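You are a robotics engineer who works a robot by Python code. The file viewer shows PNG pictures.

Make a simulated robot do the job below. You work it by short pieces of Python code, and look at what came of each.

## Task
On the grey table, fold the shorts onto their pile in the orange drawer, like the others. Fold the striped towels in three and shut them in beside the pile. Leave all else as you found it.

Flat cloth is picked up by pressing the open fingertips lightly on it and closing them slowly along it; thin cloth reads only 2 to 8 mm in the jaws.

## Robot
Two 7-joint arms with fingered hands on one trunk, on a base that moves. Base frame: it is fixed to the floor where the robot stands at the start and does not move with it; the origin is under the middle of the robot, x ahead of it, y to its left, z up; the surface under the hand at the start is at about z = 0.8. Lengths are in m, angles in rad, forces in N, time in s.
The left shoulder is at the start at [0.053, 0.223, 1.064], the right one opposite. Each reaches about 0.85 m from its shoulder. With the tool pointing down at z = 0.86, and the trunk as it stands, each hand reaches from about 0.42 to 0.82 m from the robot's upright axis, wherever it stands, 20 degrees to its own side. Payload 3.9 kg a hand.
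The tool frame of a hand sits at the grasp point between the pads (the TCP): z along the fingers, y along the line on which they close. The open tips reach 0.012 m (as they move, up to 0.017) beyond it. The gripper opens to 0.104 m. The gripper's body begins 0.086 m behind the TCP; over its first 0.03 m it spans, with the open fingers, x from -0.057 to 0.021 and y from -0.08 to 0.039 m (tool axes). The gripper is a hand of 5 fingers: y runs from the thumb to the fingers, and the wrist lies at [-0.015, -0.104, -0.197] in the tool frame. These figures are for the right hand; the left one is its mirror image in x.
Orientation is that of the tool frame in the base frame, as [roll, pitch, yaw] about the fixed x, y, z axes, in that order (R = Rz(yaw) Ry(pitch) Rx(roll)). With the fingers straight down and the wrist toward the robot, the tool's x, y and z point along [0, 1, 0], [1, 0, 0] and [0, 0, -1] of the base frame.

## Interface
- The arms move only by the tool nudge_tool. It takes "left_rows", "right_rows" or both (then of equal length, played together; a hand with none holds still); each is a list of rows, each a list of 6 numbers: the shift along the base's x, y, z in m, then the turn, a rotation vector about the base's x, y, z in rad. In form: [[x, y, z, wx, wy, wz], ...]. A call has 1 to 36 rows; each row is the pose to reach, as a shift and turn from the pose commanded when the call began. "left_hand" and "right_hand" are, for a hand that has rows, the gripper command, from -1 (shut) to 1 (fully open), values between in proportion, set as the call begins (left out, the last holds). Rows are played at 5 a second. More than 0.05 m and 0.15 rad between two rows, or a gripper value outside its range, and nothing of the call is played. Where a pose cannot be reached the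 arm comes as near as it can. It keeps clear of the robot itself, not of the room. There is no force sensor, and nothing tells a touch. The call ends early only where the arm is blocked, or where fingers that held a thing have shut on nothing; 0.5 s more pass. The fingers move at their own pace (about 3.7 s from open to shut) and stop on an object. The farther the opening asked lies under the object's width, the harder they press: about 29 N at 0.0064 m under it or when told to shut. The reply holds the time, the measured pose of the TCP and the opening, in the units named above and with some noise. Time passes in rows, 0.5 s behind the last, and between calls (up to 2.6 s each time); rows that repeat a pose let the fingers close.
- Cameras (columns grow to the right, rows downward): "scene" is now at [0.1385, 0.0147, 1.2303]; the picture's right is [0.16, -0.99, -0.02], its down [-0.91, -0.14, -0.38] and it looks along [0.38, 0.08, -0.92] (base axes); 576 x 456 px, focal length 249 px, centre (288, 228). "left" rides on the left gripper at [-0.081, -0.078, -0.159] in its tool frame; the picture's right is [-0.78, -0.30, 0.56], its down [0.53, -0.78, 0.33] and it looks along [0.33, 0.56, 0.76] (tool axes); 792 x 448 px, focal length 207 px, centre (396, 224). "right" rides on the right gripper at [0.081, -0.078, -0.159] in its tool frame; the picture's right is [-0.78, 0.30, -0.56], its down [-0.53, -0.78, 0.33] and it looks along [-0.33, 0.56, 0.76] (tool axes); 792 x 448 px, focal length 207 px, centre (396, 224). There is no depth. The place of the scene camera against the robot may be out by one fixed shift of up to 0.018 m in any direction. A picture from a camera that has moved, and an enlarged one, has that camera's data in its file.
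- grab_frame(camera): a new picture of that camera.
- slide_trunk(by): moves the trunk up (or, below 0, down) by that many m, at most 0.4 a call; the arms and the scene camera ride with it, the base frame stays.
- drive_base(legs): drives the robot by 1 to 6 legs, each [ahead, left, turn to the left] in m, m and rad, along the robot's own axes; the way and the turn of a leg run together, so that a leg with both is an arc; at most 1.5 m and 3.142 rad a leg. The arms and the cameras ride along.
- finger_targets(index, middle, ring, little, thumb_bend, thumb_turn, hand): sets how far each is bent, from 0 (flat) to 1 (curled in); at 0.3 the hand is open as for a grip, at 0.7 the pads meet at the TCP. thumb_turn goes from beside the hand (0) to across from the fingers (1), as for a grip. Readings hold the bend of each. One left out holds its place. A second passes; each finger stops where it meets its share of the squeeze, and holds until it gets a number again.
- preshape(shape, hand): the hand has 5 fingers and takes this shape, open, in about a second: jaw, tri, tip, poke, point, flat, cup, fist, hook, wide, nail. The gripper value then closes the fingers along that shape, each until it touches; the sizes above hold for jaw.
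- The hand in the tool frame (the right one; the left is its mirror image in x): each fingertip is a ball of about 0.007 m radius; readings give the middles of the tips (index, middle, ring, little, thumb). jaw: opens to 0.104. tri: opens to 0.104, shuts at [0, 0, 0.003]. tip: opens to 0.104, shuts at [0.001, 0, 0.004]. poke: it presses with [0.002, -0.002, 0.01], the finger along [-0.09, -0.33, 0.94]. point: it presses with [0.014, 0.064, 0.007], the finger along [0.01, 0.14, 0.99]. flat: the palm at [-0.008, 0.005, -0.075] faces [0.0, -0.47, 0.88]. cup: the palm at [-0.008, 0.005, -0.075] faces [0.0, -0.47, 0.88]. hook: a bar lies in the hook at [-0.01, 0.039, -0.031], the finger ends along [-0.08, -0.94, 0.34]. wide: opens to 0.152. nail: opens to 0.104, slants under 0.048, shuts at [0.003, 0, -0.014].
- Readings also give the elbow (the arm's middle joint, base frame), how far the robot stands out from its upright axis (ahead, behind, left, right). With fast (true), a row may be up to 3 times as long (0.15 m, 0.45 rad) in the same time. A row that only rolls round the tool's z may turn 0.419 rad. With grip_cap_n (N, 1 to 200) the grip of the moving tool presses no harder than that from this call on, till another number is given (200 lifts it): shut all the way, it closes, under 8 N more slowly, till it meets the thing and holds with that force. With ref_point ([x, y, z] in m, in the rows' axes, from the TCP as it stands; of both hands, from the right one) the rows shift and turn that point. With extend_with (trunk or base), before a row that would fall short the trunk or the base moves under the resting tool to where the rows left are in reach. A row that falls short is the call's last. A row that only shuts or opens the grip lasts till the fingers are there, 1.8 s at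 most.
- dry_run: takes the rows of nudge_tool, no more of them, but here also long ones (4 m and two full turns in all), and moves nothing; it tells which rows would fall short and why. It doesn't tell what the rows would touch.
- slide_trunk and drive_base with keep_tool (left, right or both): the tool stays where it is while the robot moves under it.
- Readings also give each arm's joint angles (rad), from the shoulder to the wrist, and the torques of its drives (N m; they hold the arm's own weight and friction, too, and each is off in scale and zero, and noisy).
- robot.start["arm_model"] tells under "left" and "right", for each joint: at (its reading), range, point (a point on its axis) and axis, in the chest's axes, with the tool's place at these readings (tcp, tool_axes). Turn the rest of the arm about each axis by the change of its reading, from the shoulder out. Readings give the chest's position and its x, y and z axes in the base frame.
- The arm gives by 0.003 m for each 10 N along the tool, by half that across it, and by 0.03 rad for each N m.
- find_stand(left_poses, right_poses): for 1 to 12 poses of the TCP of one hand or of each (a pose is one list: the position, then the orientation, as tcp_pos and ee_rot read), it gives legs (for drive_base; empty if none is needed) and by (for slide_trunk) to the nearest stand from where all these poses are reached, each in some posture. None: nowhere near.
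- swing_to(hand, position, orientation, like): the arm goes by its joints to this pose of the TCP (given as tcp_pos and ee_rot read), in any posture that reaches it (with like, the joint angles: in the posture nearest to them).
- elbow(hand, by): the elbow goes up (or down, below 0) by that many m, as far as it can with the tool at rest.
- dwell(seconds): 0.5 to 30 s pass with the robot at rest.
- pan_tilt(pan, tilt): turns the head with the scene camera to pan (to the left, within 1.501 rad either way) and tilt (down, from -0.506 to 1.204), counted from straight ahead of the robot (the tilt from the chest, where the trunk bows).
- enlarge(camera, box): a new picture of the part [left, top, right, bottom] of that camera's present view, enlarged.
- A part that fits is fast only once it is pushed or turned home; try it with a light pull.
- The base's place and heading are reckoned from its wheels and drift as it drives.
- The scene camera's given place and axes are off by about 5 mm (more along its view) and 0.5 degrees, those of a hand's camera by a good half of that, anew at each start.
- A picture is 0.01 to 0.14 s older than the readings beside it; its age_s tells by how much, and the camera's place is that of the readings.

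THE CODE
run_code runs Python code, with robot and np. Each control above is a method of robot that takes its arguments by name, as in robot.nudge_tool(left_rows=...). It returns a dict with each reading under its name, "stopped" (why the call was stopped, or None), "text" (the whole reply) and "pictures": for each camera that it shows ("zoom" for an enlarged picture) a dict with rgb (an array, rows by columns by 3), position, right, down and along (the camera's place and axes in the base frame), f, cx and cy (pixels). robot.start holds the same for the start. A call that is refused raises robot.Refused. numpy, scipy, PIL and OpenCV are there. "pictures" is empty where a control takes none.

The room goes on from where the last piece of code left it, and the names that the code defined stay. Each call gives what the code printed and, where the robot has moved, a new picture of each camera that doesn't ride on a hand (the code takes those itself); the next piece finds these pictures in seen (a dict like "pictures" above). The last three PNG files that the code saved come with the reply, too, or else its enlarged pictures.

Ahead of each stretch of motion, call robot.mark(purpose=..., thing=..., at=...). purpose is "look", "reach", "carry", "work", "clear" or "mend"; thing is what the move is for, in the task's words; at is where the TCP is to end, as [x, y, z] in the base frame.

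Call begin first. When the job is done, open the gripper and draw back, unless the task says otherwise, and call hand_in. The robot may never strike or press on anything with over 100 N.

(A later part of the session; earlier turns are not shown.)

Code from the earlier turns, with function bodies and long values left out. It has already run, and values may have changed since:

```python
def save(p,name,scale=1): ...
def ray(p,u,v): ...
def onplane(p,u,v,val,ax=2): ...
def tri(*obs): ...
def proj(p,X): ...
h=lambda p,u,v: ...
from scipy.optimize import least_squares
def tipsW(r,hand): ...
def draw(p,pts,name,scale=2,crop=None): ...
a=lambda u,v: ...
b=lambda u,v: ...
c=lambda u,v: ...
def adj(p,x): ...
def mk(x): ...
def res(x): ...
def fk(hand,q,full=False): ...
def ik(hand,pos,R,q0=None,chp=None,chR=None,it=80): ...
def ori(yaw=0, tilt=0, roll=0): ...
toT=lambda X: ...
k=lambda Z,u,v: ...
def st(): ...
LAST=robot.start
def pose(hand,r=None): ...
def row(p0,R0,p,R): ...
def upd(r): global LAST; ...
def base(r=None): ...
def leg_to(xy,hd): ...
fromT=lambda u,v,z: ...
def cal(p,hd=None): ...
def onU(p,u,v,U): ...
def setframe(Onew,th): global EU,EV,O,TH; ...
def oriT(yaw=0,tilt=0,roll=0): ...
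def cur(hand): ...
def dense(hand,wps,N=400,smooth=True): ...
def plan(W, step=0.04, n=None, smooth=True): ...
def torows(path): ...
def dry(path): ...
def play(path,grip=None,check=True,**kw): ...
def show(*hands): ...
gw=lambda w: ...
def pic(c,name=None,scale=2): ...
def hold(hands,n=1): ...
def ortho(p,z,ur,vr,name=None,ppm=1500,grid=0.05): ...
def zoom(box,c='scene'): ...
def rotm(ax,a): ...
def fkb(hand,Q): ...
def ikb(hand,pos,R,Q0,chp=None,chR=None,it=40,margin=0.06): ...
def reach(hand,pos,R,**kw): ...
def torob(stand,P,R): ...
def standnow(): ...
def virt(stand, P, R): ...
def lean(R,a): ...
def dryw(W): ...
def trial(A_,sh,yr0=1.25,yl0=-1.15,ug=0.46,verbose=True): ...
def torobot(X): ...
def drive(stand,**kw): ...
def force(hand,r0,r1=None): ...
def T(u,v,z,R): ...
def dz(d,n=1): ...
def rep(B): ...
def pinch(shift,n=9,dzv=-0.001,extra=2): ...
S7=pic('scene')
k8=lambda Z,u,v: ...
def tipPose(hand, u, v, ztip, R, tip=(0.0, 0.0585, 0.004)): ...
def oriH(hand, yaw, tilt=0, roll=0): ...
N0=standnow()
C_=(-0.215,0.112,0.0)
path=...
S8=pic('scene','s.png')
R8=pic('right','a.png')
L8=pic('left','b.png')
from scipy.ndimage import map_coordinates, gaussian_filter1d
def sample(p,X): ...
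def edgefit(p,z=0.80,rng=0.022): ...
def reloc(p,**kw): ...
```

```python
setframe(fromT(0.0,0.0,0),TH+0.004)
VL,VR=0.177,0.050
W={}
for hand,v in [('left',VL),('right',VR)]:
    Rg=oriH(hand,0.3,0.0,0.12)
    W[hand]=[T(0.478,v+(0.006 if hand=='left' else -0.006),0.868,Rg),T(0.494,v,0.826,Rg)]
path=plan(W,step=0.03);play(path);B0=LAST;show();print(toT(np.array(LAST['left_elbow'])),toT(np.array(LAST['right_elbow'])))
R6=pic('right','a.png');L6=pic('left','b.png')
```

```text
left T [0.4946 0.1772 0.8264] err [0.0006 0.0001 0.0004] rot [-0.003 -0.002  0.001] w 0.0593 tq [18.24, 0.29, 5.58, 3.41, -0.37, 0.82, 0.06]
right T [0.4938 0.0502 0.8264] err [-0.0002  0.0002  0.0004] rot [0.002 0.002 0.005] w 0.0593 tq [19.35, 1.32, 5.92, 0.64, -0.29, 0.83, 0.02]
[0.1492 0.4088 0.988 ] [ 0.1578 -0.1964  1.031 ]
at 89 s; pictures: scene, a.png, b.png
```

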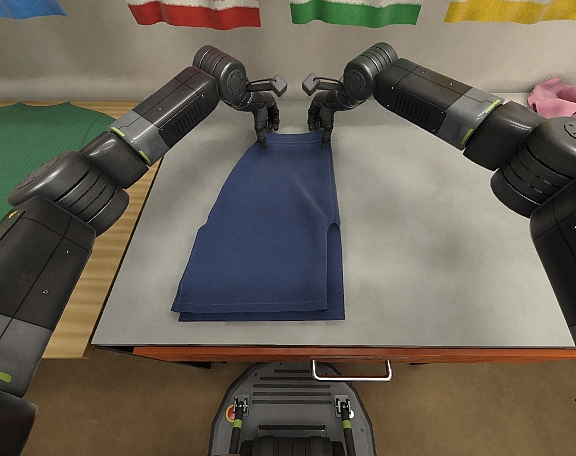

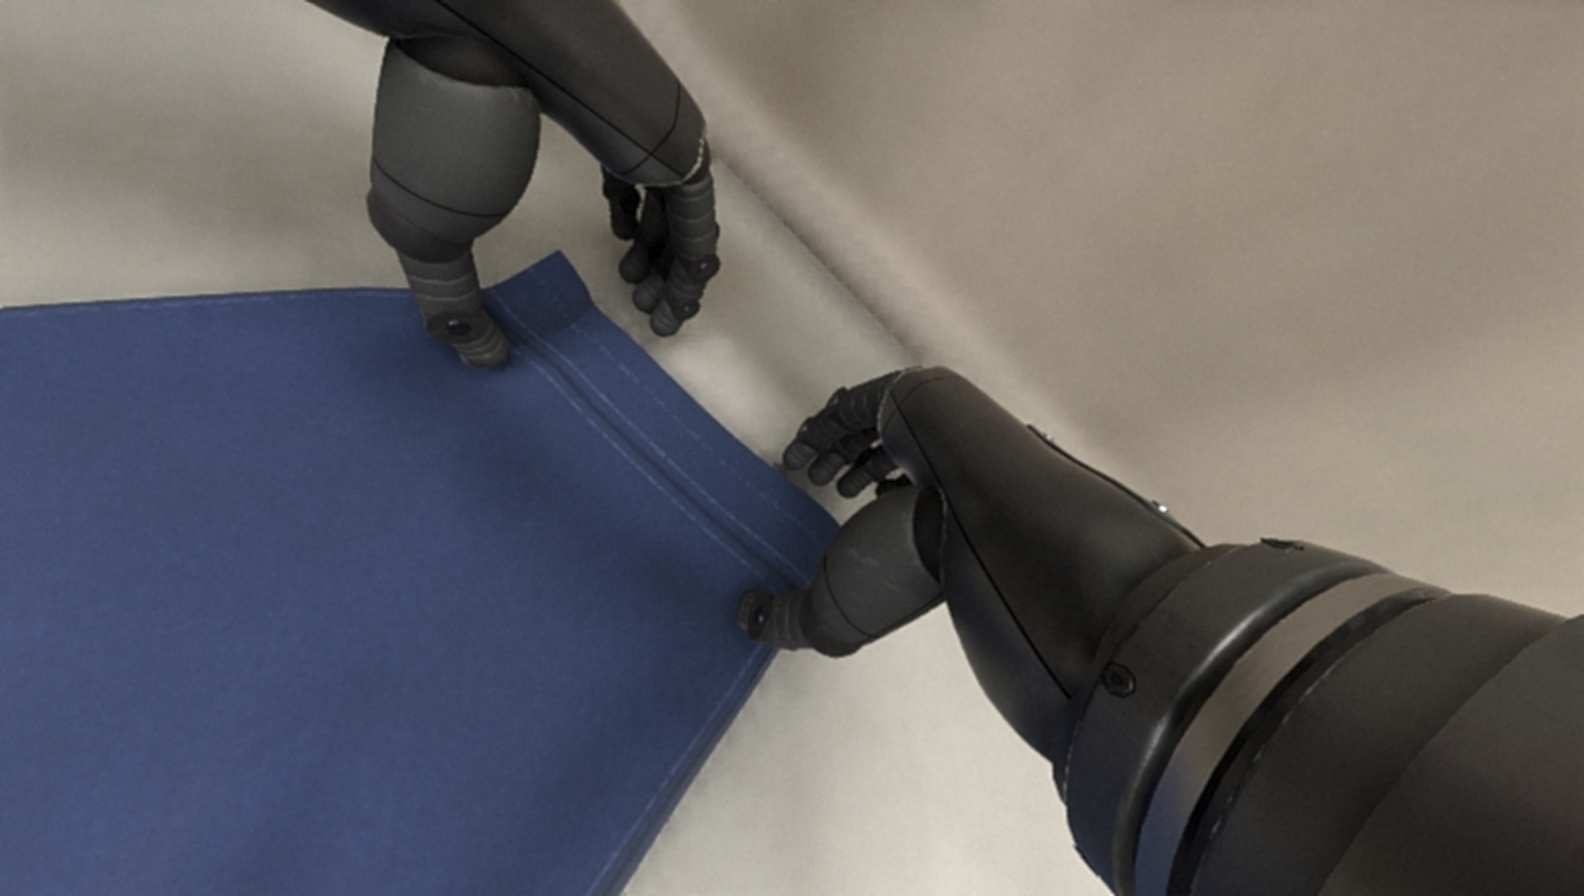

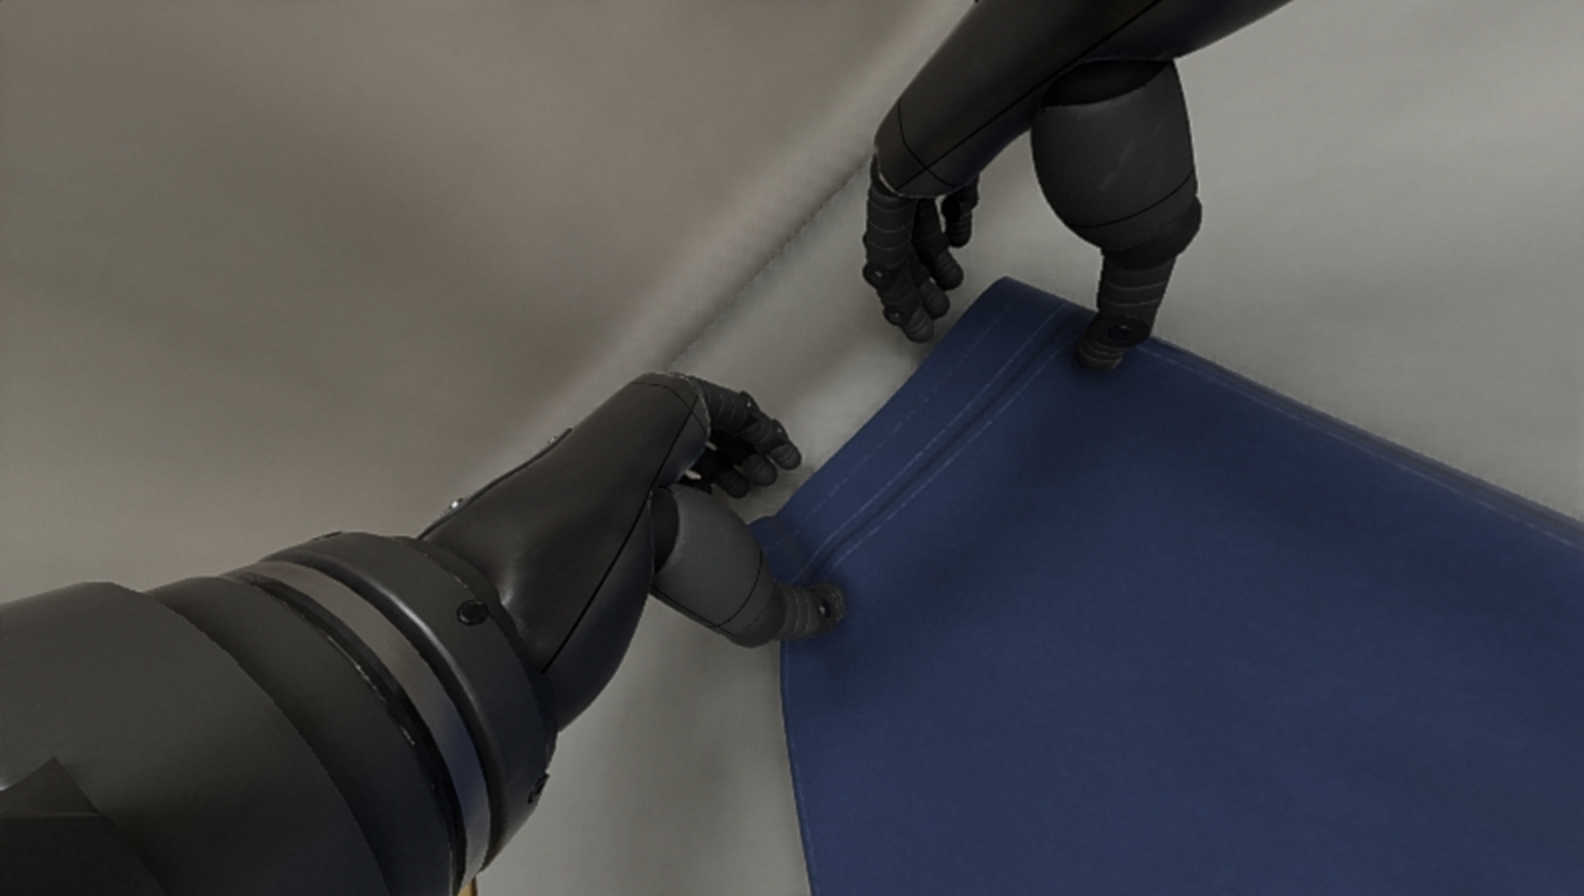

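```python
robot.mark(purpose="work",thing="shorts",at=list(map(float,fromT(0.472,0.05,0.811))))
dz({'left':-0.015,'right':-0.015},3);rep(B0)
pinch({'left':(-0.022,0.003),'right':(-0.022,-0.003)},n=9,dzv=-0.0005);rep(B0);print(LAST['left_fingertips'],LAST['right_fingertips'])
R6=pic('right','a.png');L6=pic('left','b.png')
```

```text
left z cmd 0.8110 err [ 0.0006 -0.0006  0.0035] F [ 1.3 -0.3  4.4] tips z [0.8046 0.8027 0.8033 0.8148 0.8045] w 0.0589
right z cmd 0.8110 err [-0.0001 -0.0002  0.0033] F [ 1.4 -0.5  4.9] tips z [0.8042 0.8018 0.804  0.814  0.8044] w 0.0593
left z cmd 0.8105 err [-0.0001 -0.0019  0.0049] F [-0.6 -3.   5.7] tips z [0.8046 0.8031 0.8038 0.8141 0.8051] w 0.0004
right z cmd 0.8105 err [0.0006 0.0032 0.0053] F [-0.4  3.4  6.6] tips z [0.8068 0.8023 0.8044 0.8148 0.8064] w 0.0
[[-0.0047, 0.0042, 0.0044], [0.0111, 0.0041, 0.004], [0.0279, -0.0001, 0.0011], [0.0426, 0.002, -0.0111], [0.0003, -0.0123, 0.0032]] [[0.0075, 0.001, 0.003], [-0.0113, 0.0049, 0.0051], [-0.0281, 0.0015, 0.0009], [-0.0424, 0.0019, -0.0114], [0.001, -0.013, 0.0025]]
at 93 s; pictures: scene, a.png, b.png
```

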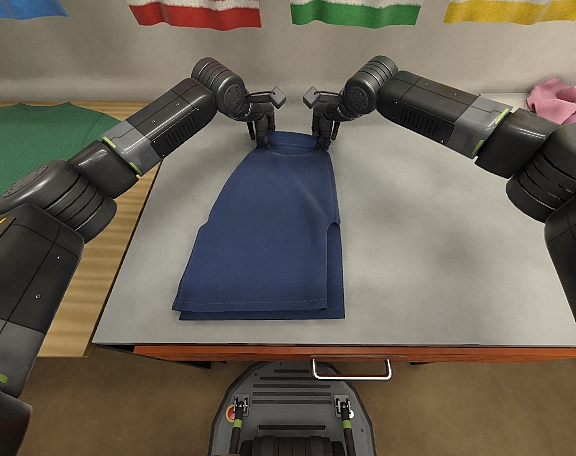

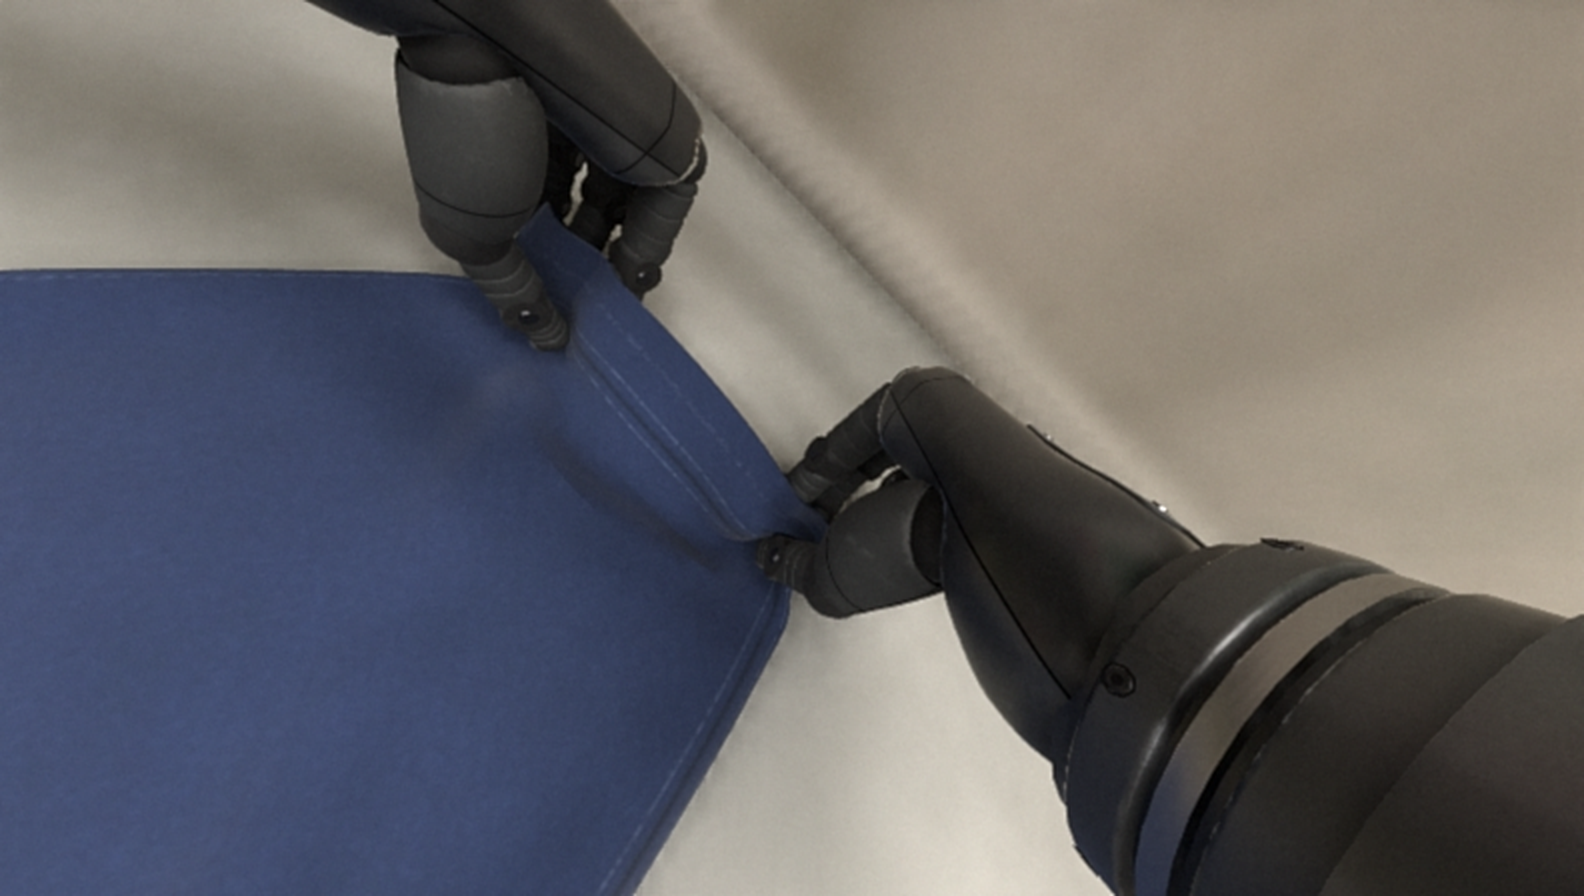

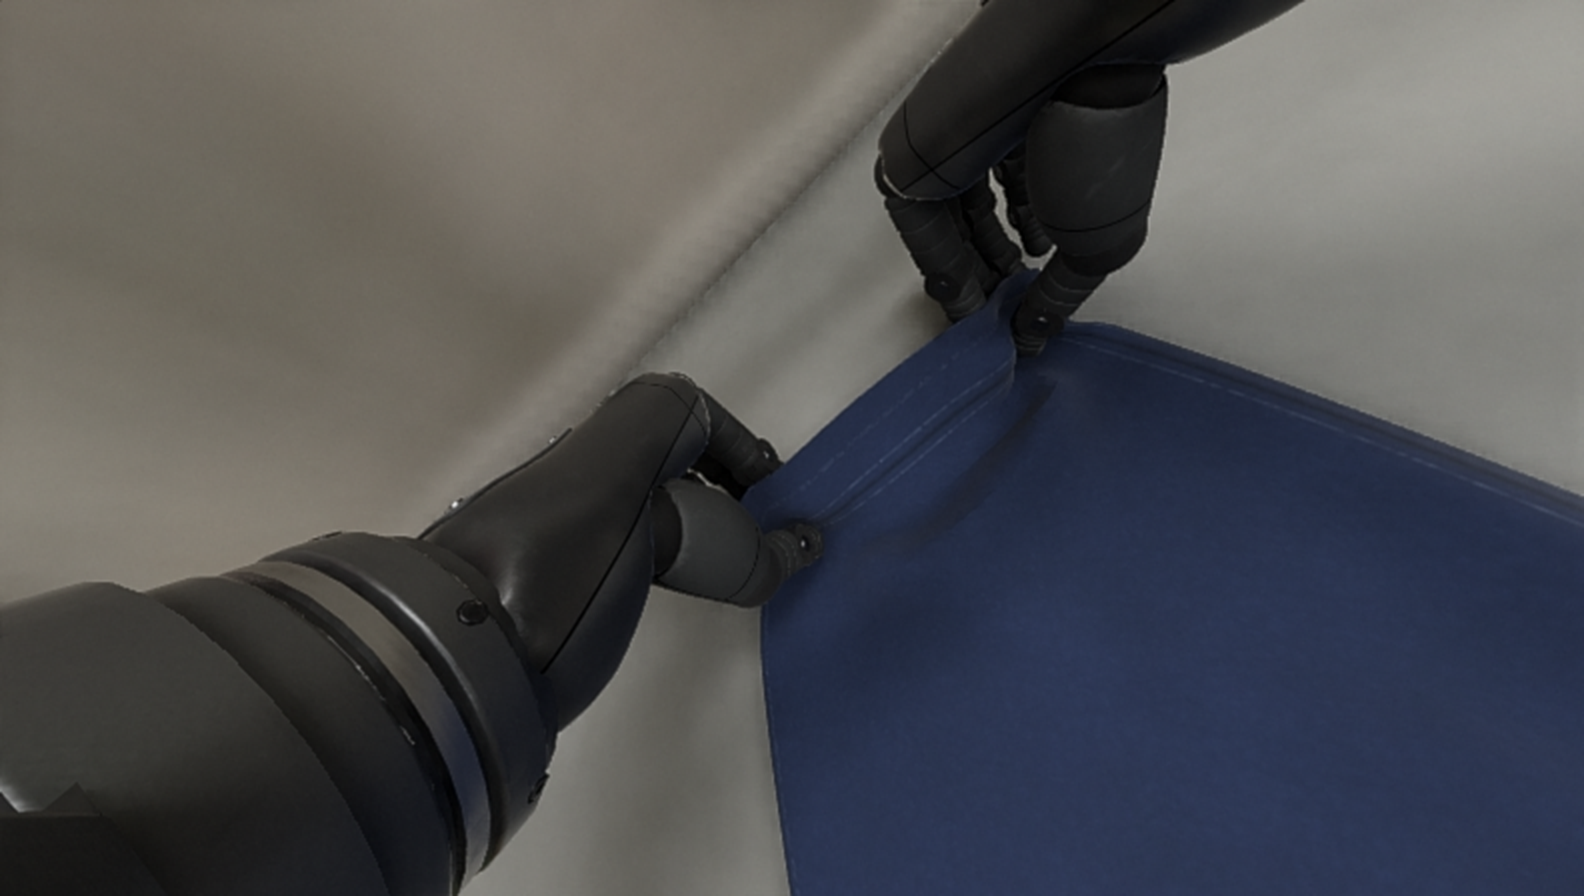

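```python
robot.mark(purpose="work",thing="shorts",at=list(map(float,fromT(0.0,0.047,0.84))))
VL,VR=0.181,0.046
W={h_:[T(0.455,v,0.86,oriH(h_,0.3,0.1,0.12)),T(0.35,v,0.985,oriH(h_,0.25,0.4,0.12))] for h_,v in [('left',VL),('right',VR)]}
play(plan(W,step=0.024));show();print(toT(np.array(LAST['left_elbow'])),toT(np.array(LAST['right_elbow'])))
pic('scene','s.png');R6=pic('right','a.png');L6=pic('left','b.png')
```

```text
left T [0.3502 0.1788 0.9842] err [-0.0002 -0.0022 -0.0008] rot [-0.005 -0.001 -0.006] w 0.0 tq [14.85, 2.5, 7.47, -0.07, -1.43, -0.14, -0.14]
right T [0.3498 0.0484 0.9843] err [ 0.0002  0.0024 -0.0007] rot [ 0.001 -0.002  0.007] w 0.0 tq [14.23, 3.65, 7.15, -1.51, -1.24, -0.56, -0.1]
[0.1039 0.5197 1.005 ] [ 0.1006 -0.3136  1.08  ]
at 96 s; pictures: scene, s.png, a.png, b.png
```

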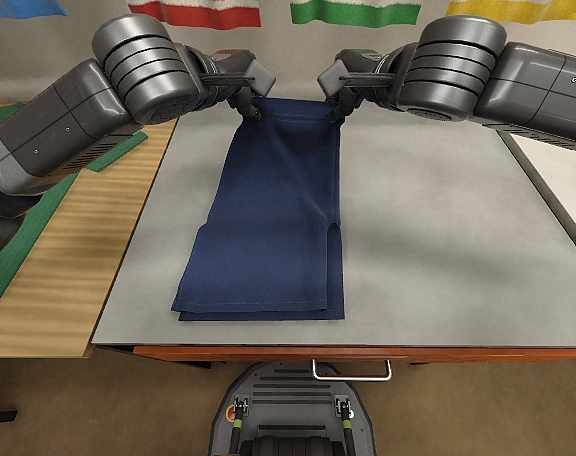

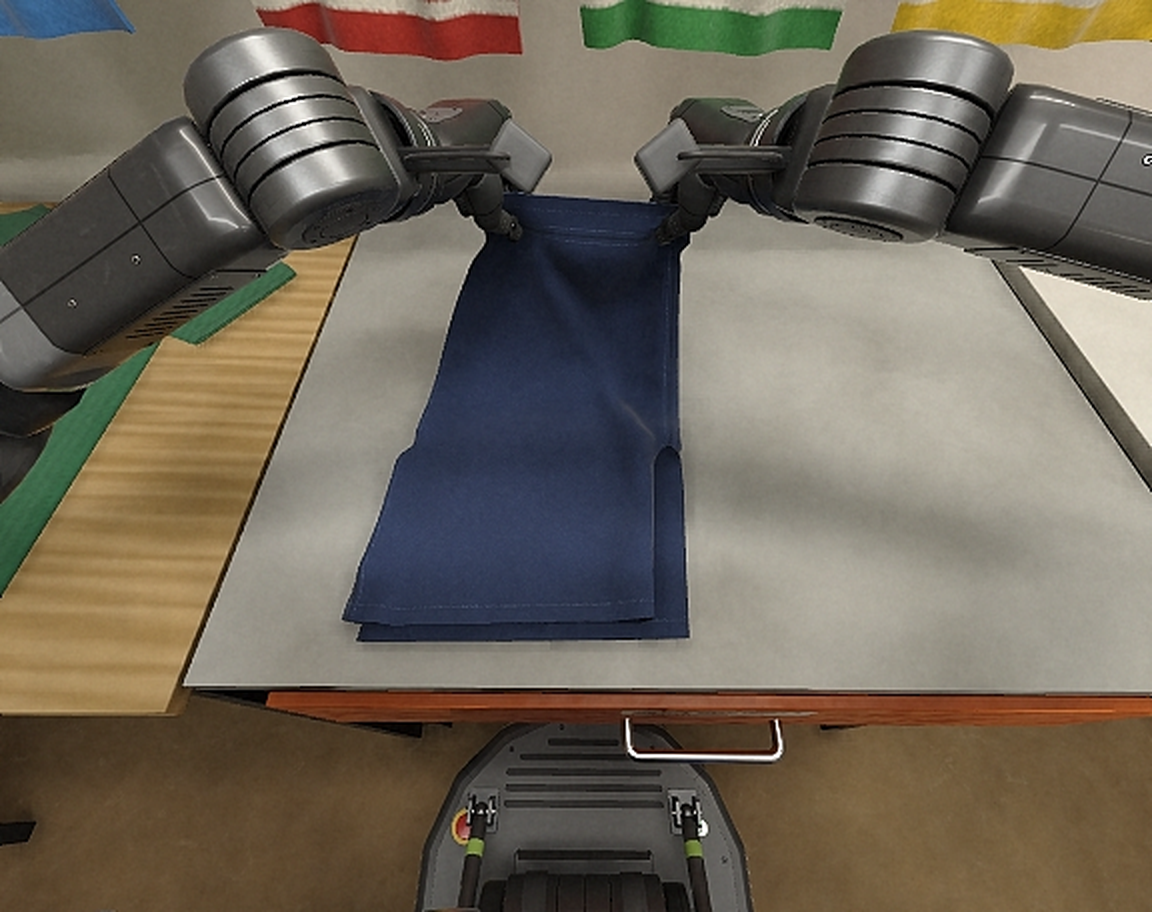

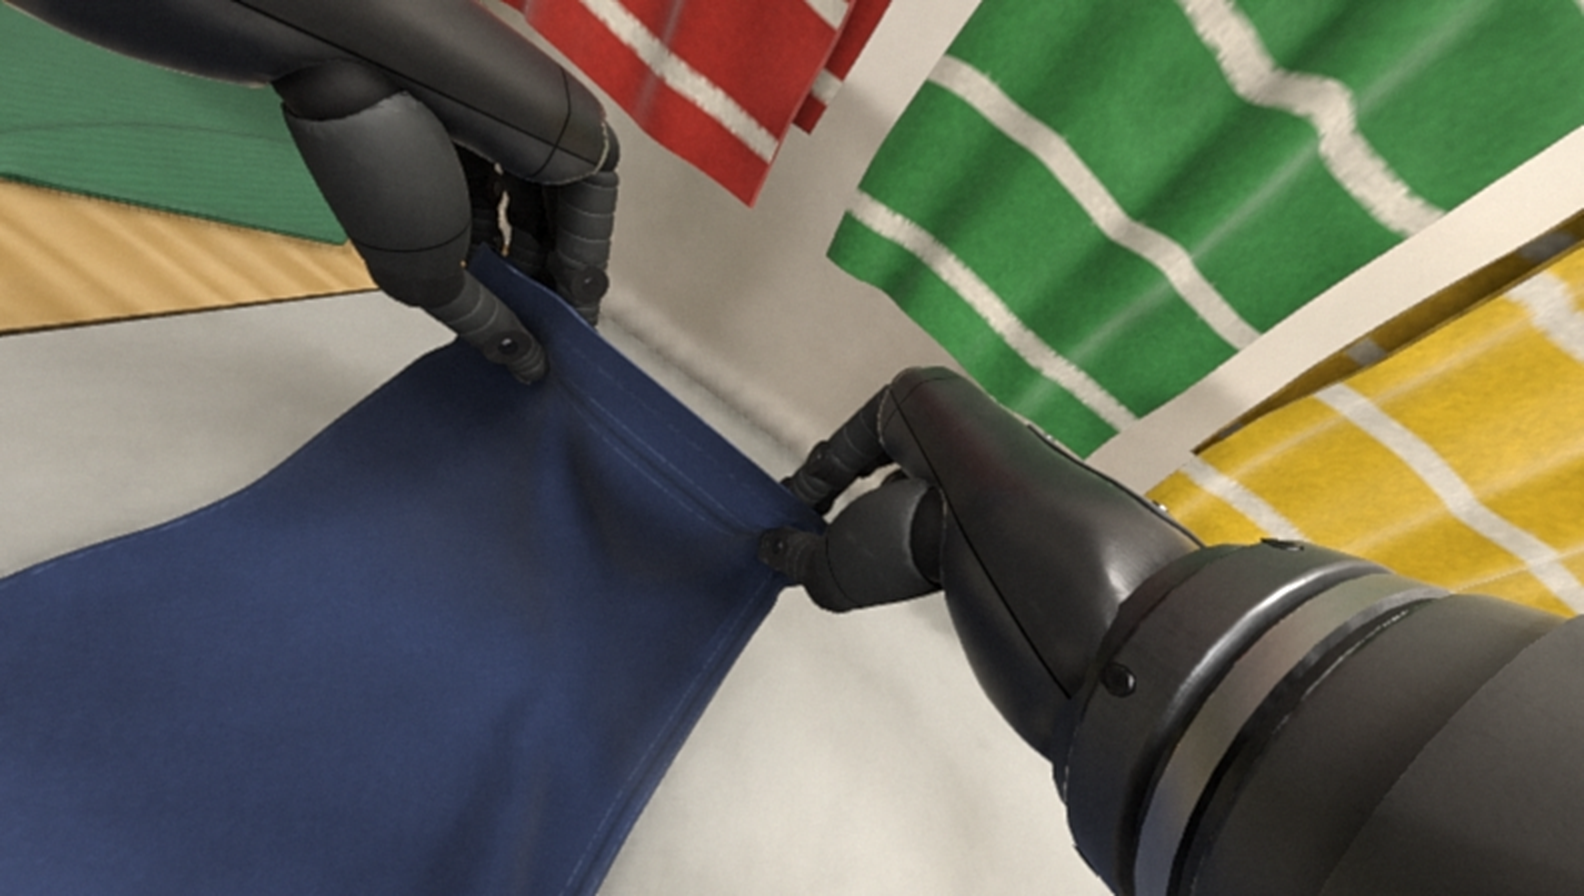

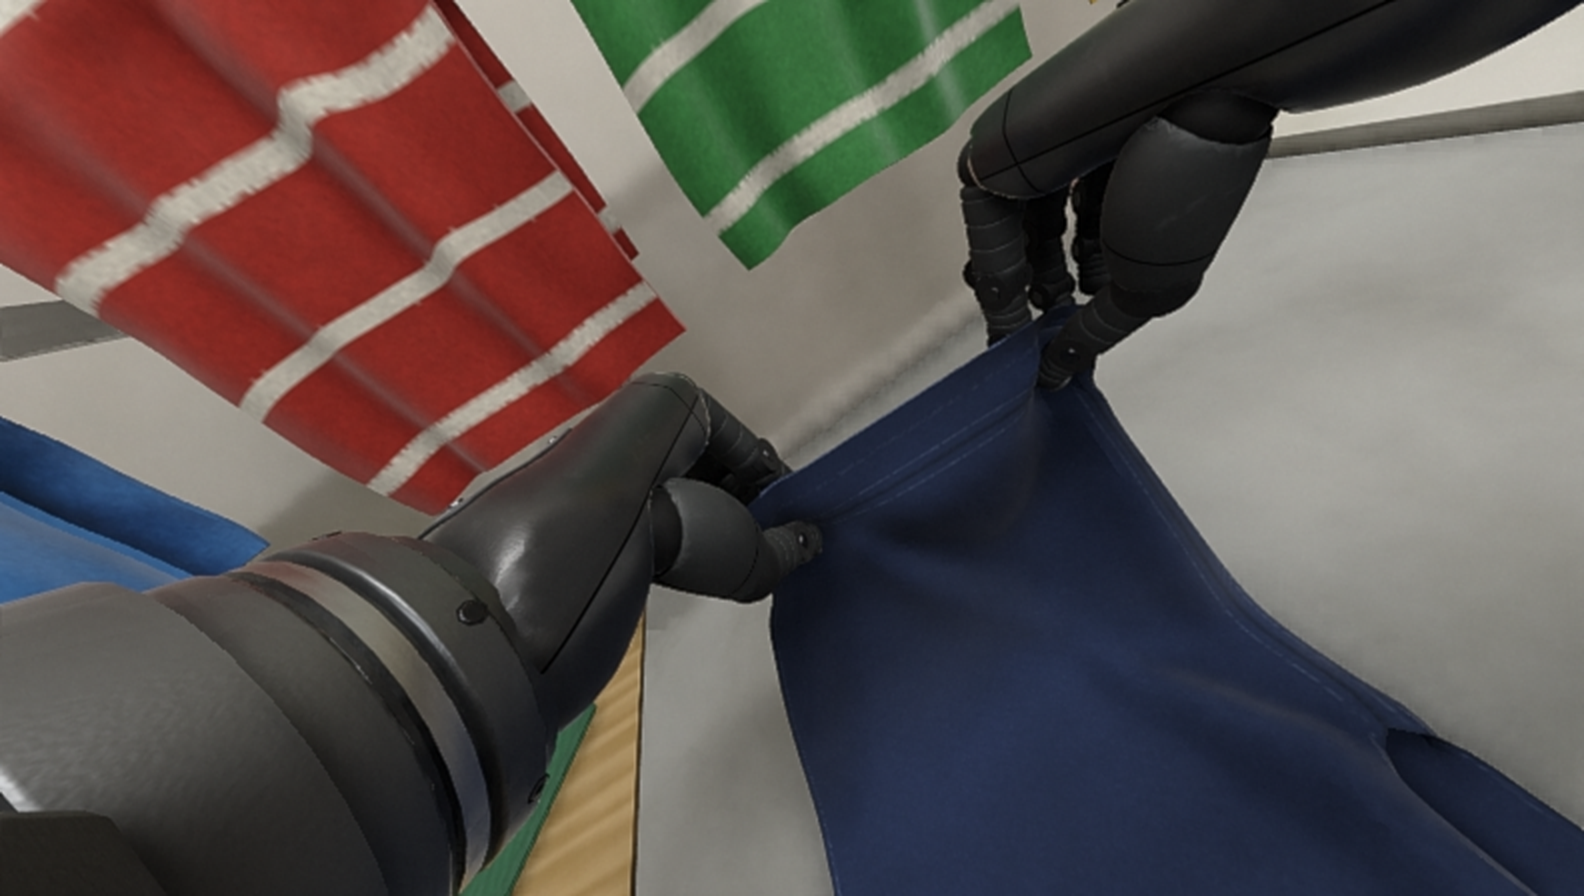

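```python
N0=standnow();drive((N0[0]-0.25,N0[1],N0[2]));show()
S9=pic('scene','s.png');edgefit(S9);R6=pic('right','a.png');L6=pic('left','b.png')
```

```text
leg [-0.25   0.001  0.   ] stand [-0.4549  0.1058  0.0095]
left T [0.1066 0.1769 0.9824] err [0. 0. 0.] rot [0. 0. 0.] w 0.0 tq [14.98, 3.36, 7.76, 0.76, -1.42, -0.25, -0.05]
right T [0.1061 0.0466 0.9822] err [0. 0. 0.] rot [0. 0. 0.] w 0.0 tq [14.87, 3.6, 7.72, -1.5, -1.17, -0.6, -0.09]
front n 43 du 0.0022 slope -0.0067 left 18 -0.0023 right 15 -0.0109
at 98 s; pictures: scene, s.png, a.png, b.png
```

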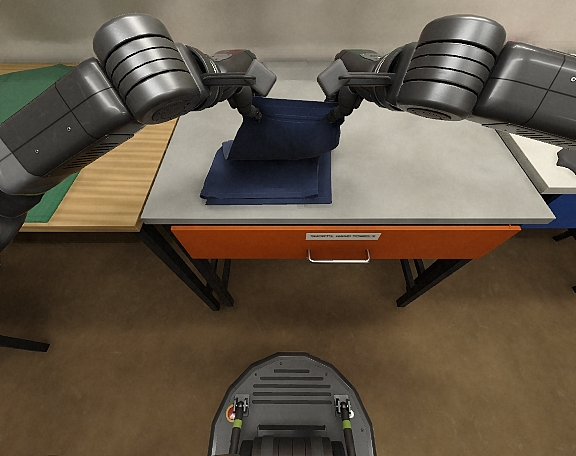

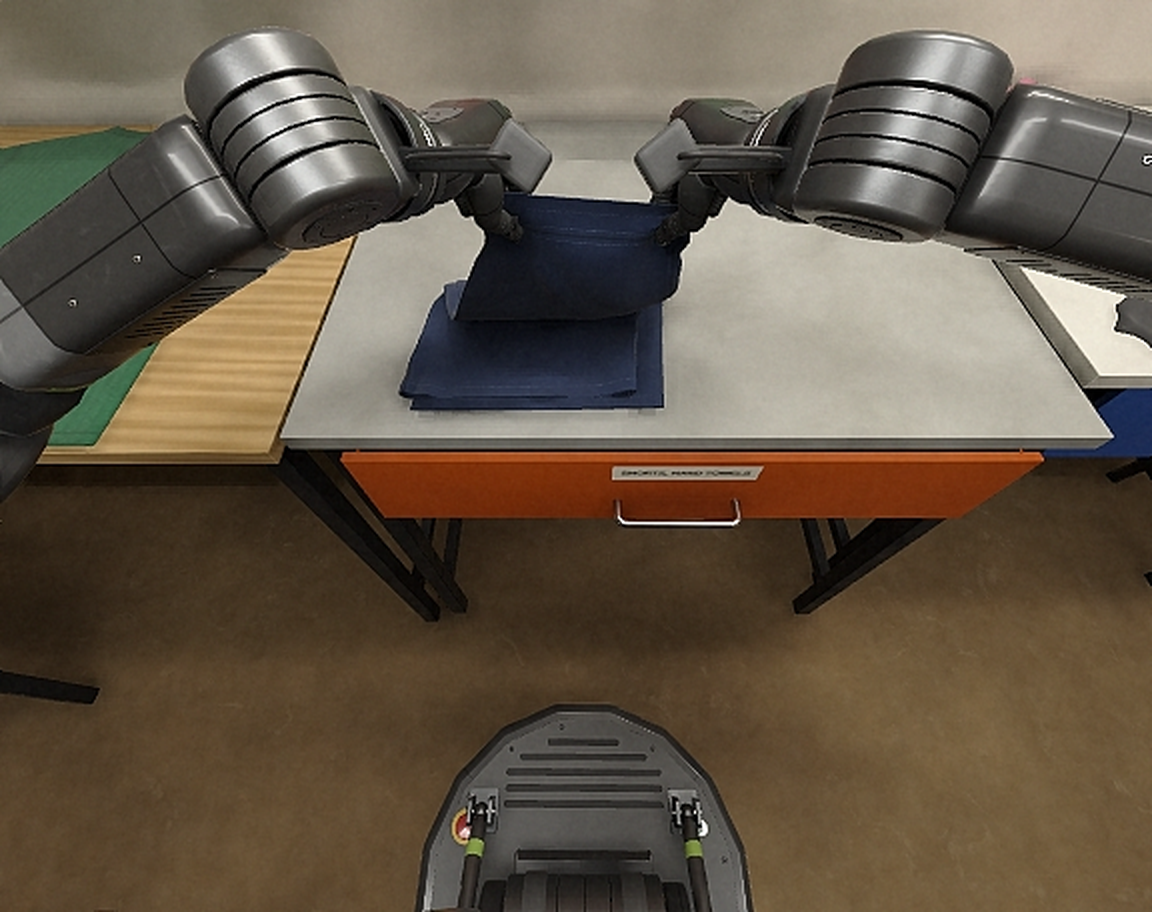

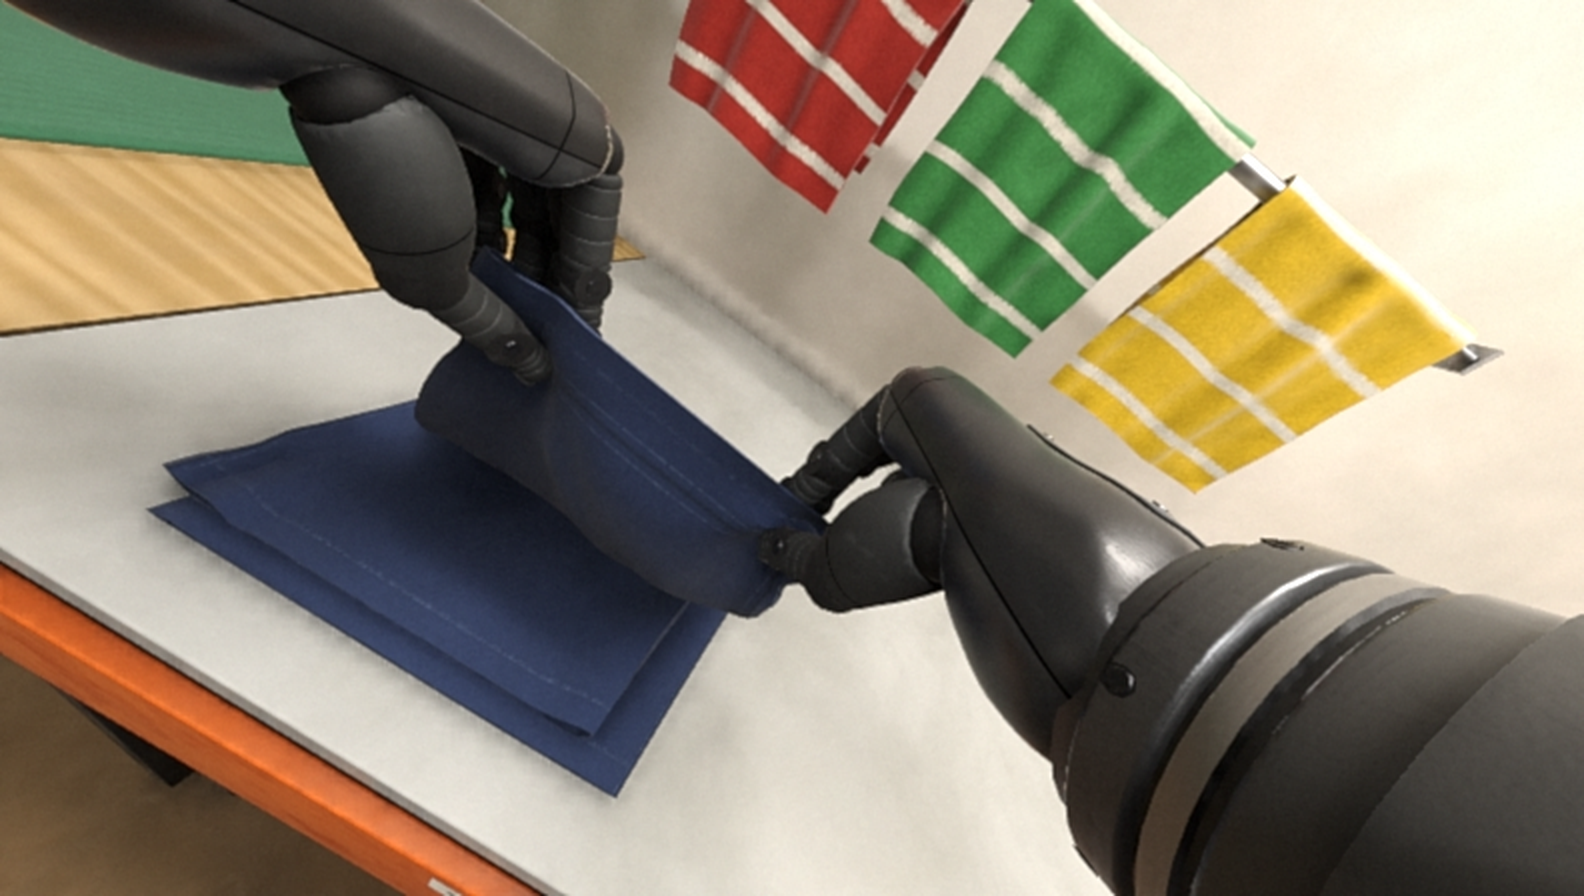

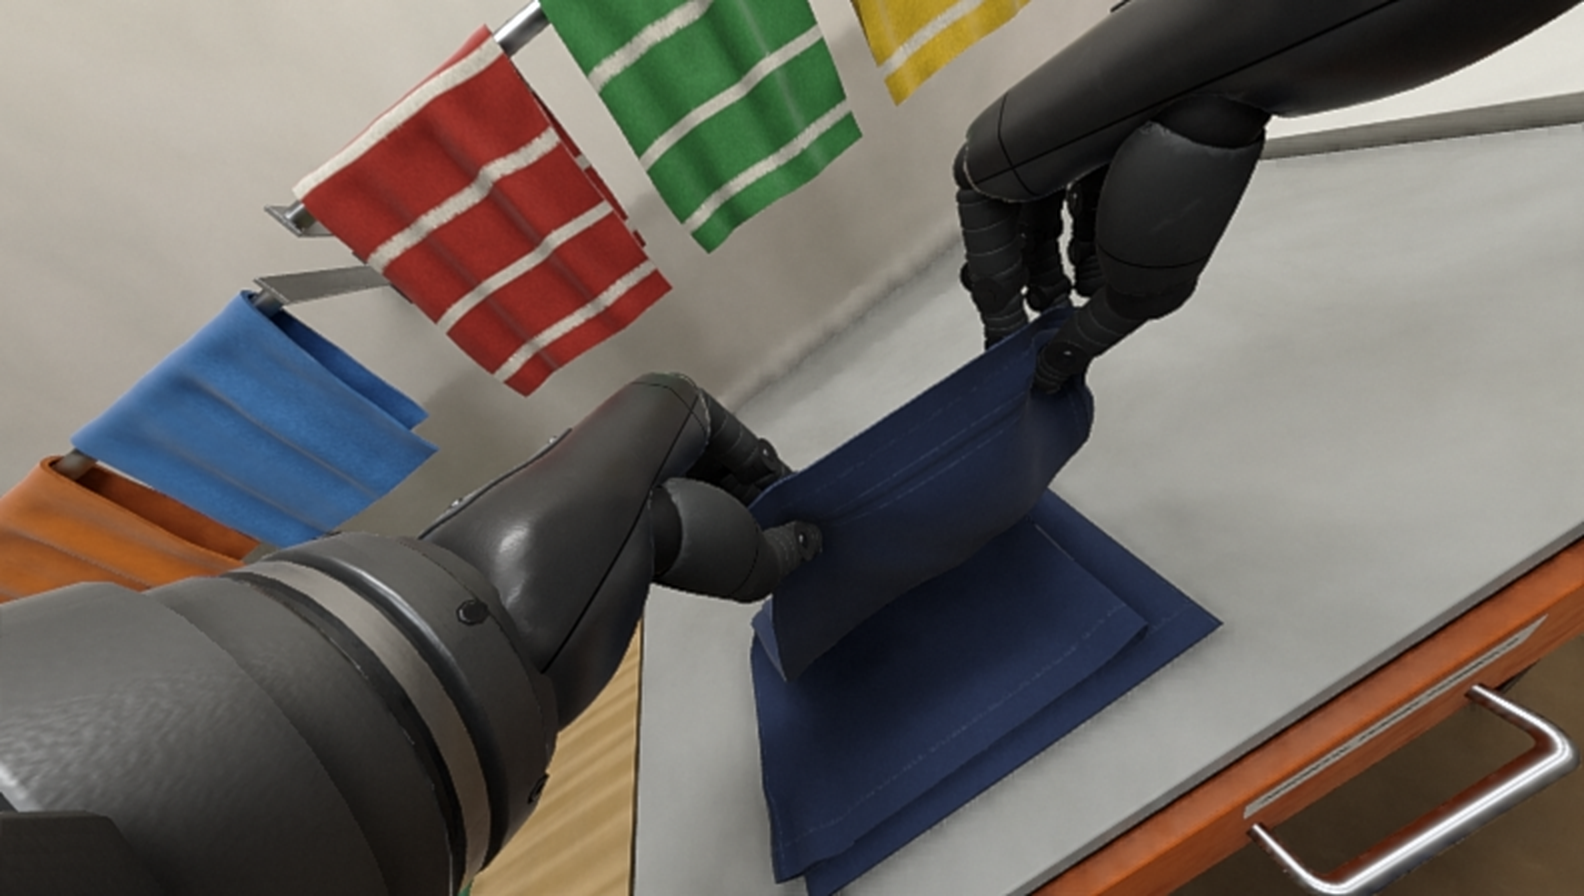

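```python
setframe(fromT(0.002,-0.002,0),TH+0.004)
VL,VR=0.179,0.049
W={h_:[T(0.052,v,0.925,oriH(h_,0.25,0.62,0.12)),T(0.012,v,0.842,oriH(h_,0.25,0.85,0.12))] for h_,v in [('left',VL),('right',VR)]}
play(plan(W,step=0.022));show();print(toT(np.array(LAST['left_elbow'])),toT(np.array(LAST['right_elbow'])))
S9=pic('scene');Z=zoom([170,100,380,265]);save(Z,'s.png',1.8);ortho(Z,0.82,(-0.1,0.35),(-0.1,0.42),'c.png',1800);R6=pic('right','a.png')
```

```text
left T [0.0087 0.1782 0.8443] err [-0.0034 -0.0003  0.0023] rot [-0.003 -0.002  0.   ] w 0.0 tq [8.57, 4.44, 5.2, 3.94, -1.37, -0.46, -0.04]
right T [0.0086 0.0495 0.844 ] err [-0.0033  0.0011  0.002 ] rot [ 0.002 -0.001  0.003] w 0.0 tq [9.89, 4.39, 5.06, 2.4, -1.01, -0.8, -0.04]
[-0.2495  0.5498  0.872 ] [-0.1964 -0.3253  0.935 ]
at 101 s; pictures: scene, s.png, c.png, a.png
```

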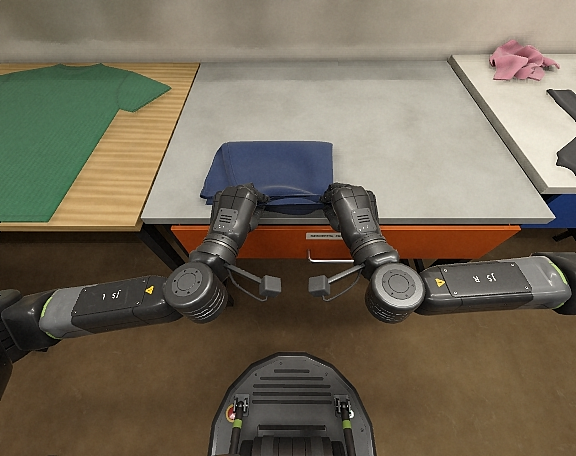

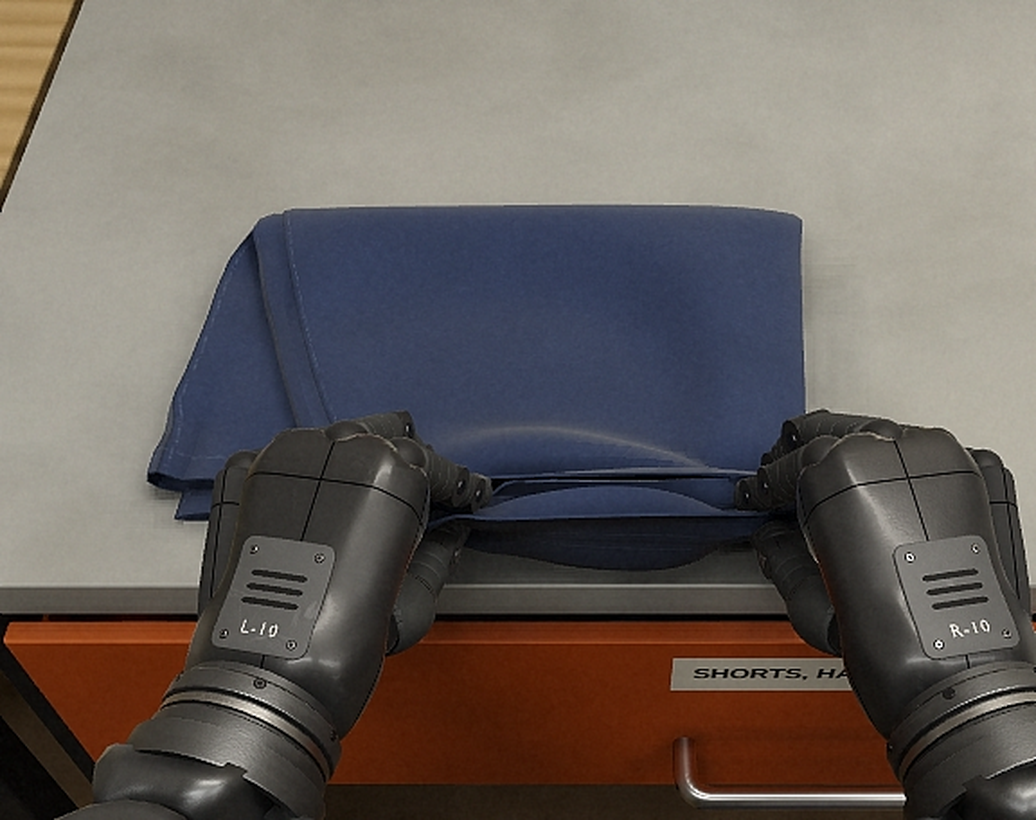

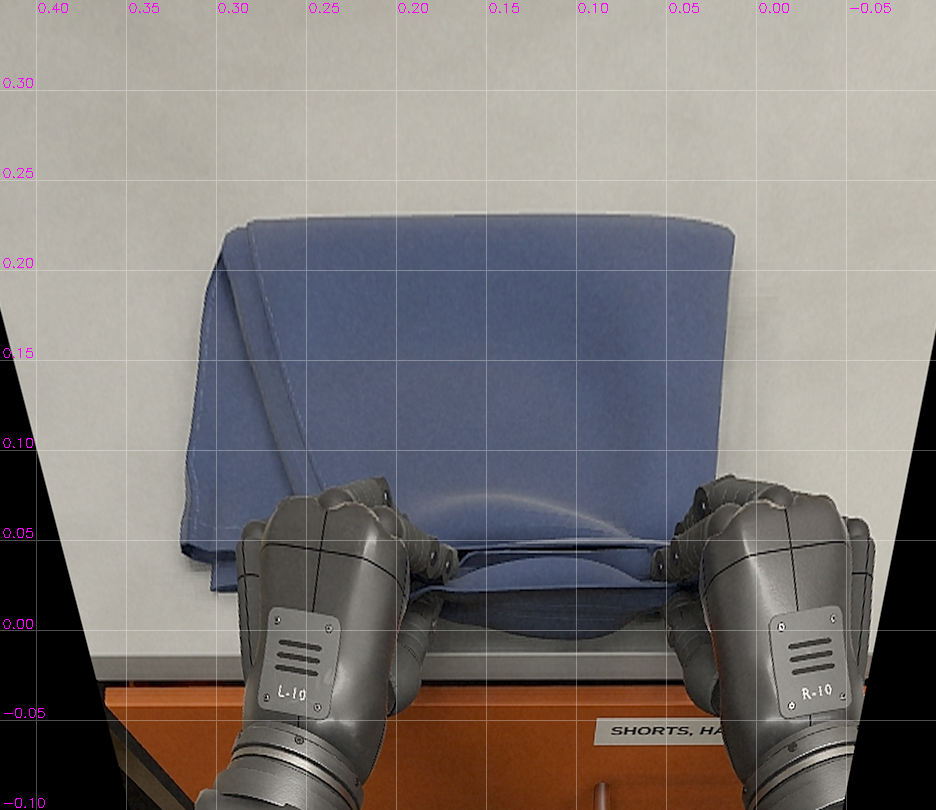

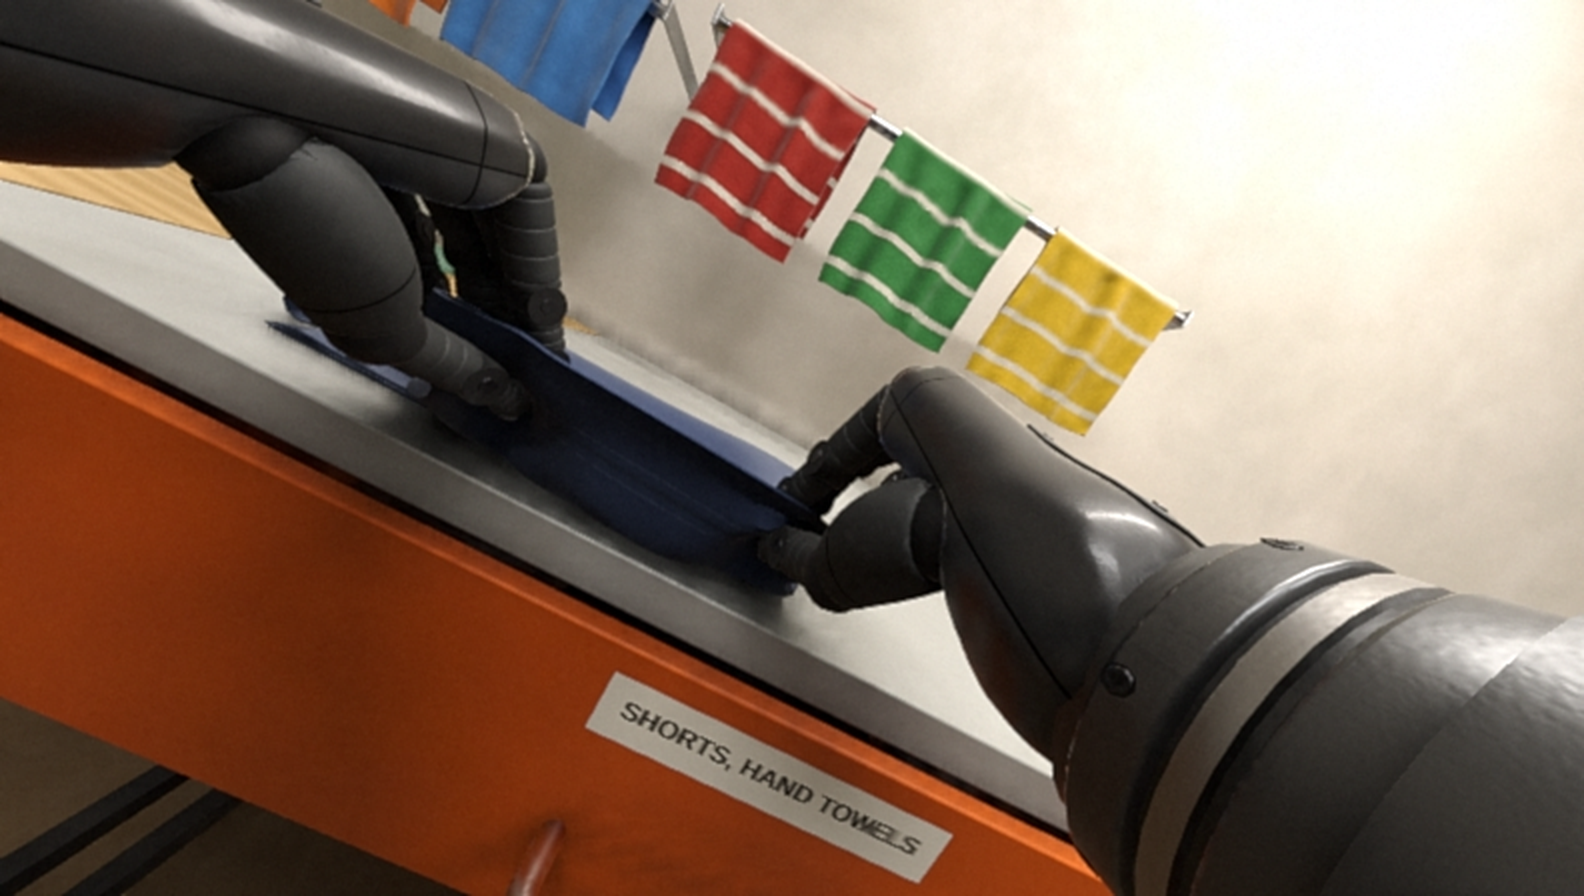

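```python
robot.mark(purpose="clear",thing="shorts",at=list(map(float,fromT(-0.09,0.03,0.85))))
p1=plan({h_:[T(0.004,v,0.84,oriH(h_,0.25,0.85,0.12))] for h_,v in [('left',VL),('right',VR)]},n=5)
play(p1,{'left':gw(0.05),'right':gw(0.05)})
play(plan({h_:[T(-0.05,v,0.835,oriH(h_,0.25,0.85,0.1)),T(-0.09,v+(0.02 if h_=='left' else -0.02),0.84,oriH(h_,0.25,0.8,0.1))] for h_,v in [('left',VL),('right',VR)]},step=0.022));show()
S9=pic('scene');Z=zoom([170,100,380,265]);save(Z,'s.png',1.8);R6=pic('right','a.png')
```

```text
left hand would fall short: row 4, 5 (row 4: joint 4 at its end (1 is at the shoulder); short by 0.01 m and 0.017 rad; the last pose is in reach with the trunk moved by 0.05 m; with extend_with the robot looks for a place from which the rows are in reach)
right hand would fall short: row 4, 5 (row 4: joint 4 at its end (1 is at the shoulder); short by 0.011 m and 0.017 rad; the last pose is in reach with the trunk moved by 0.05 m; with extend_with the robot looks for a place from which the rows are in reach)
Traceback (most recent call last):
  File "code61", line 5, in <module>
    play(plan({h_:[T(-0.05,v,0.835,oriH(h_,0.25,0.85,0.1)),T(-0.09,v+(0.02 if h_=='left' else -0.02),0.84,oriH(h_,0.25,0.8,0.1))] for h_,v in [('left',VL),('right',VR)]},step=0.022));show()
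    ~~~~^^^^^^^^^^^^^^^^^^^^^^^^^^^^^^^^^^^^^^^^^^^^^^^^^^^^^^^^^^^^^^^^^^^^^^^^^^^^^^^^^^^^^^^^^^^^^^^^^^^^^^^^^^^^^^^^^^^^^^^^^^^^^^^^^^^^^^^^^^^^^^^^^^^^^^^^^^^^^^^^^^^^^^^^^^^^^^
  File "code17", line 43, in play
    if 'every row is in reach' not in t: print(t);raise RuntimeError('not in reach')
                                                  ^^^^^^^^^^^^^^^^^^^^^^^^^^^^^^^^^^
RuntimeError: not in reach
at 102 s; pictures: scene
```

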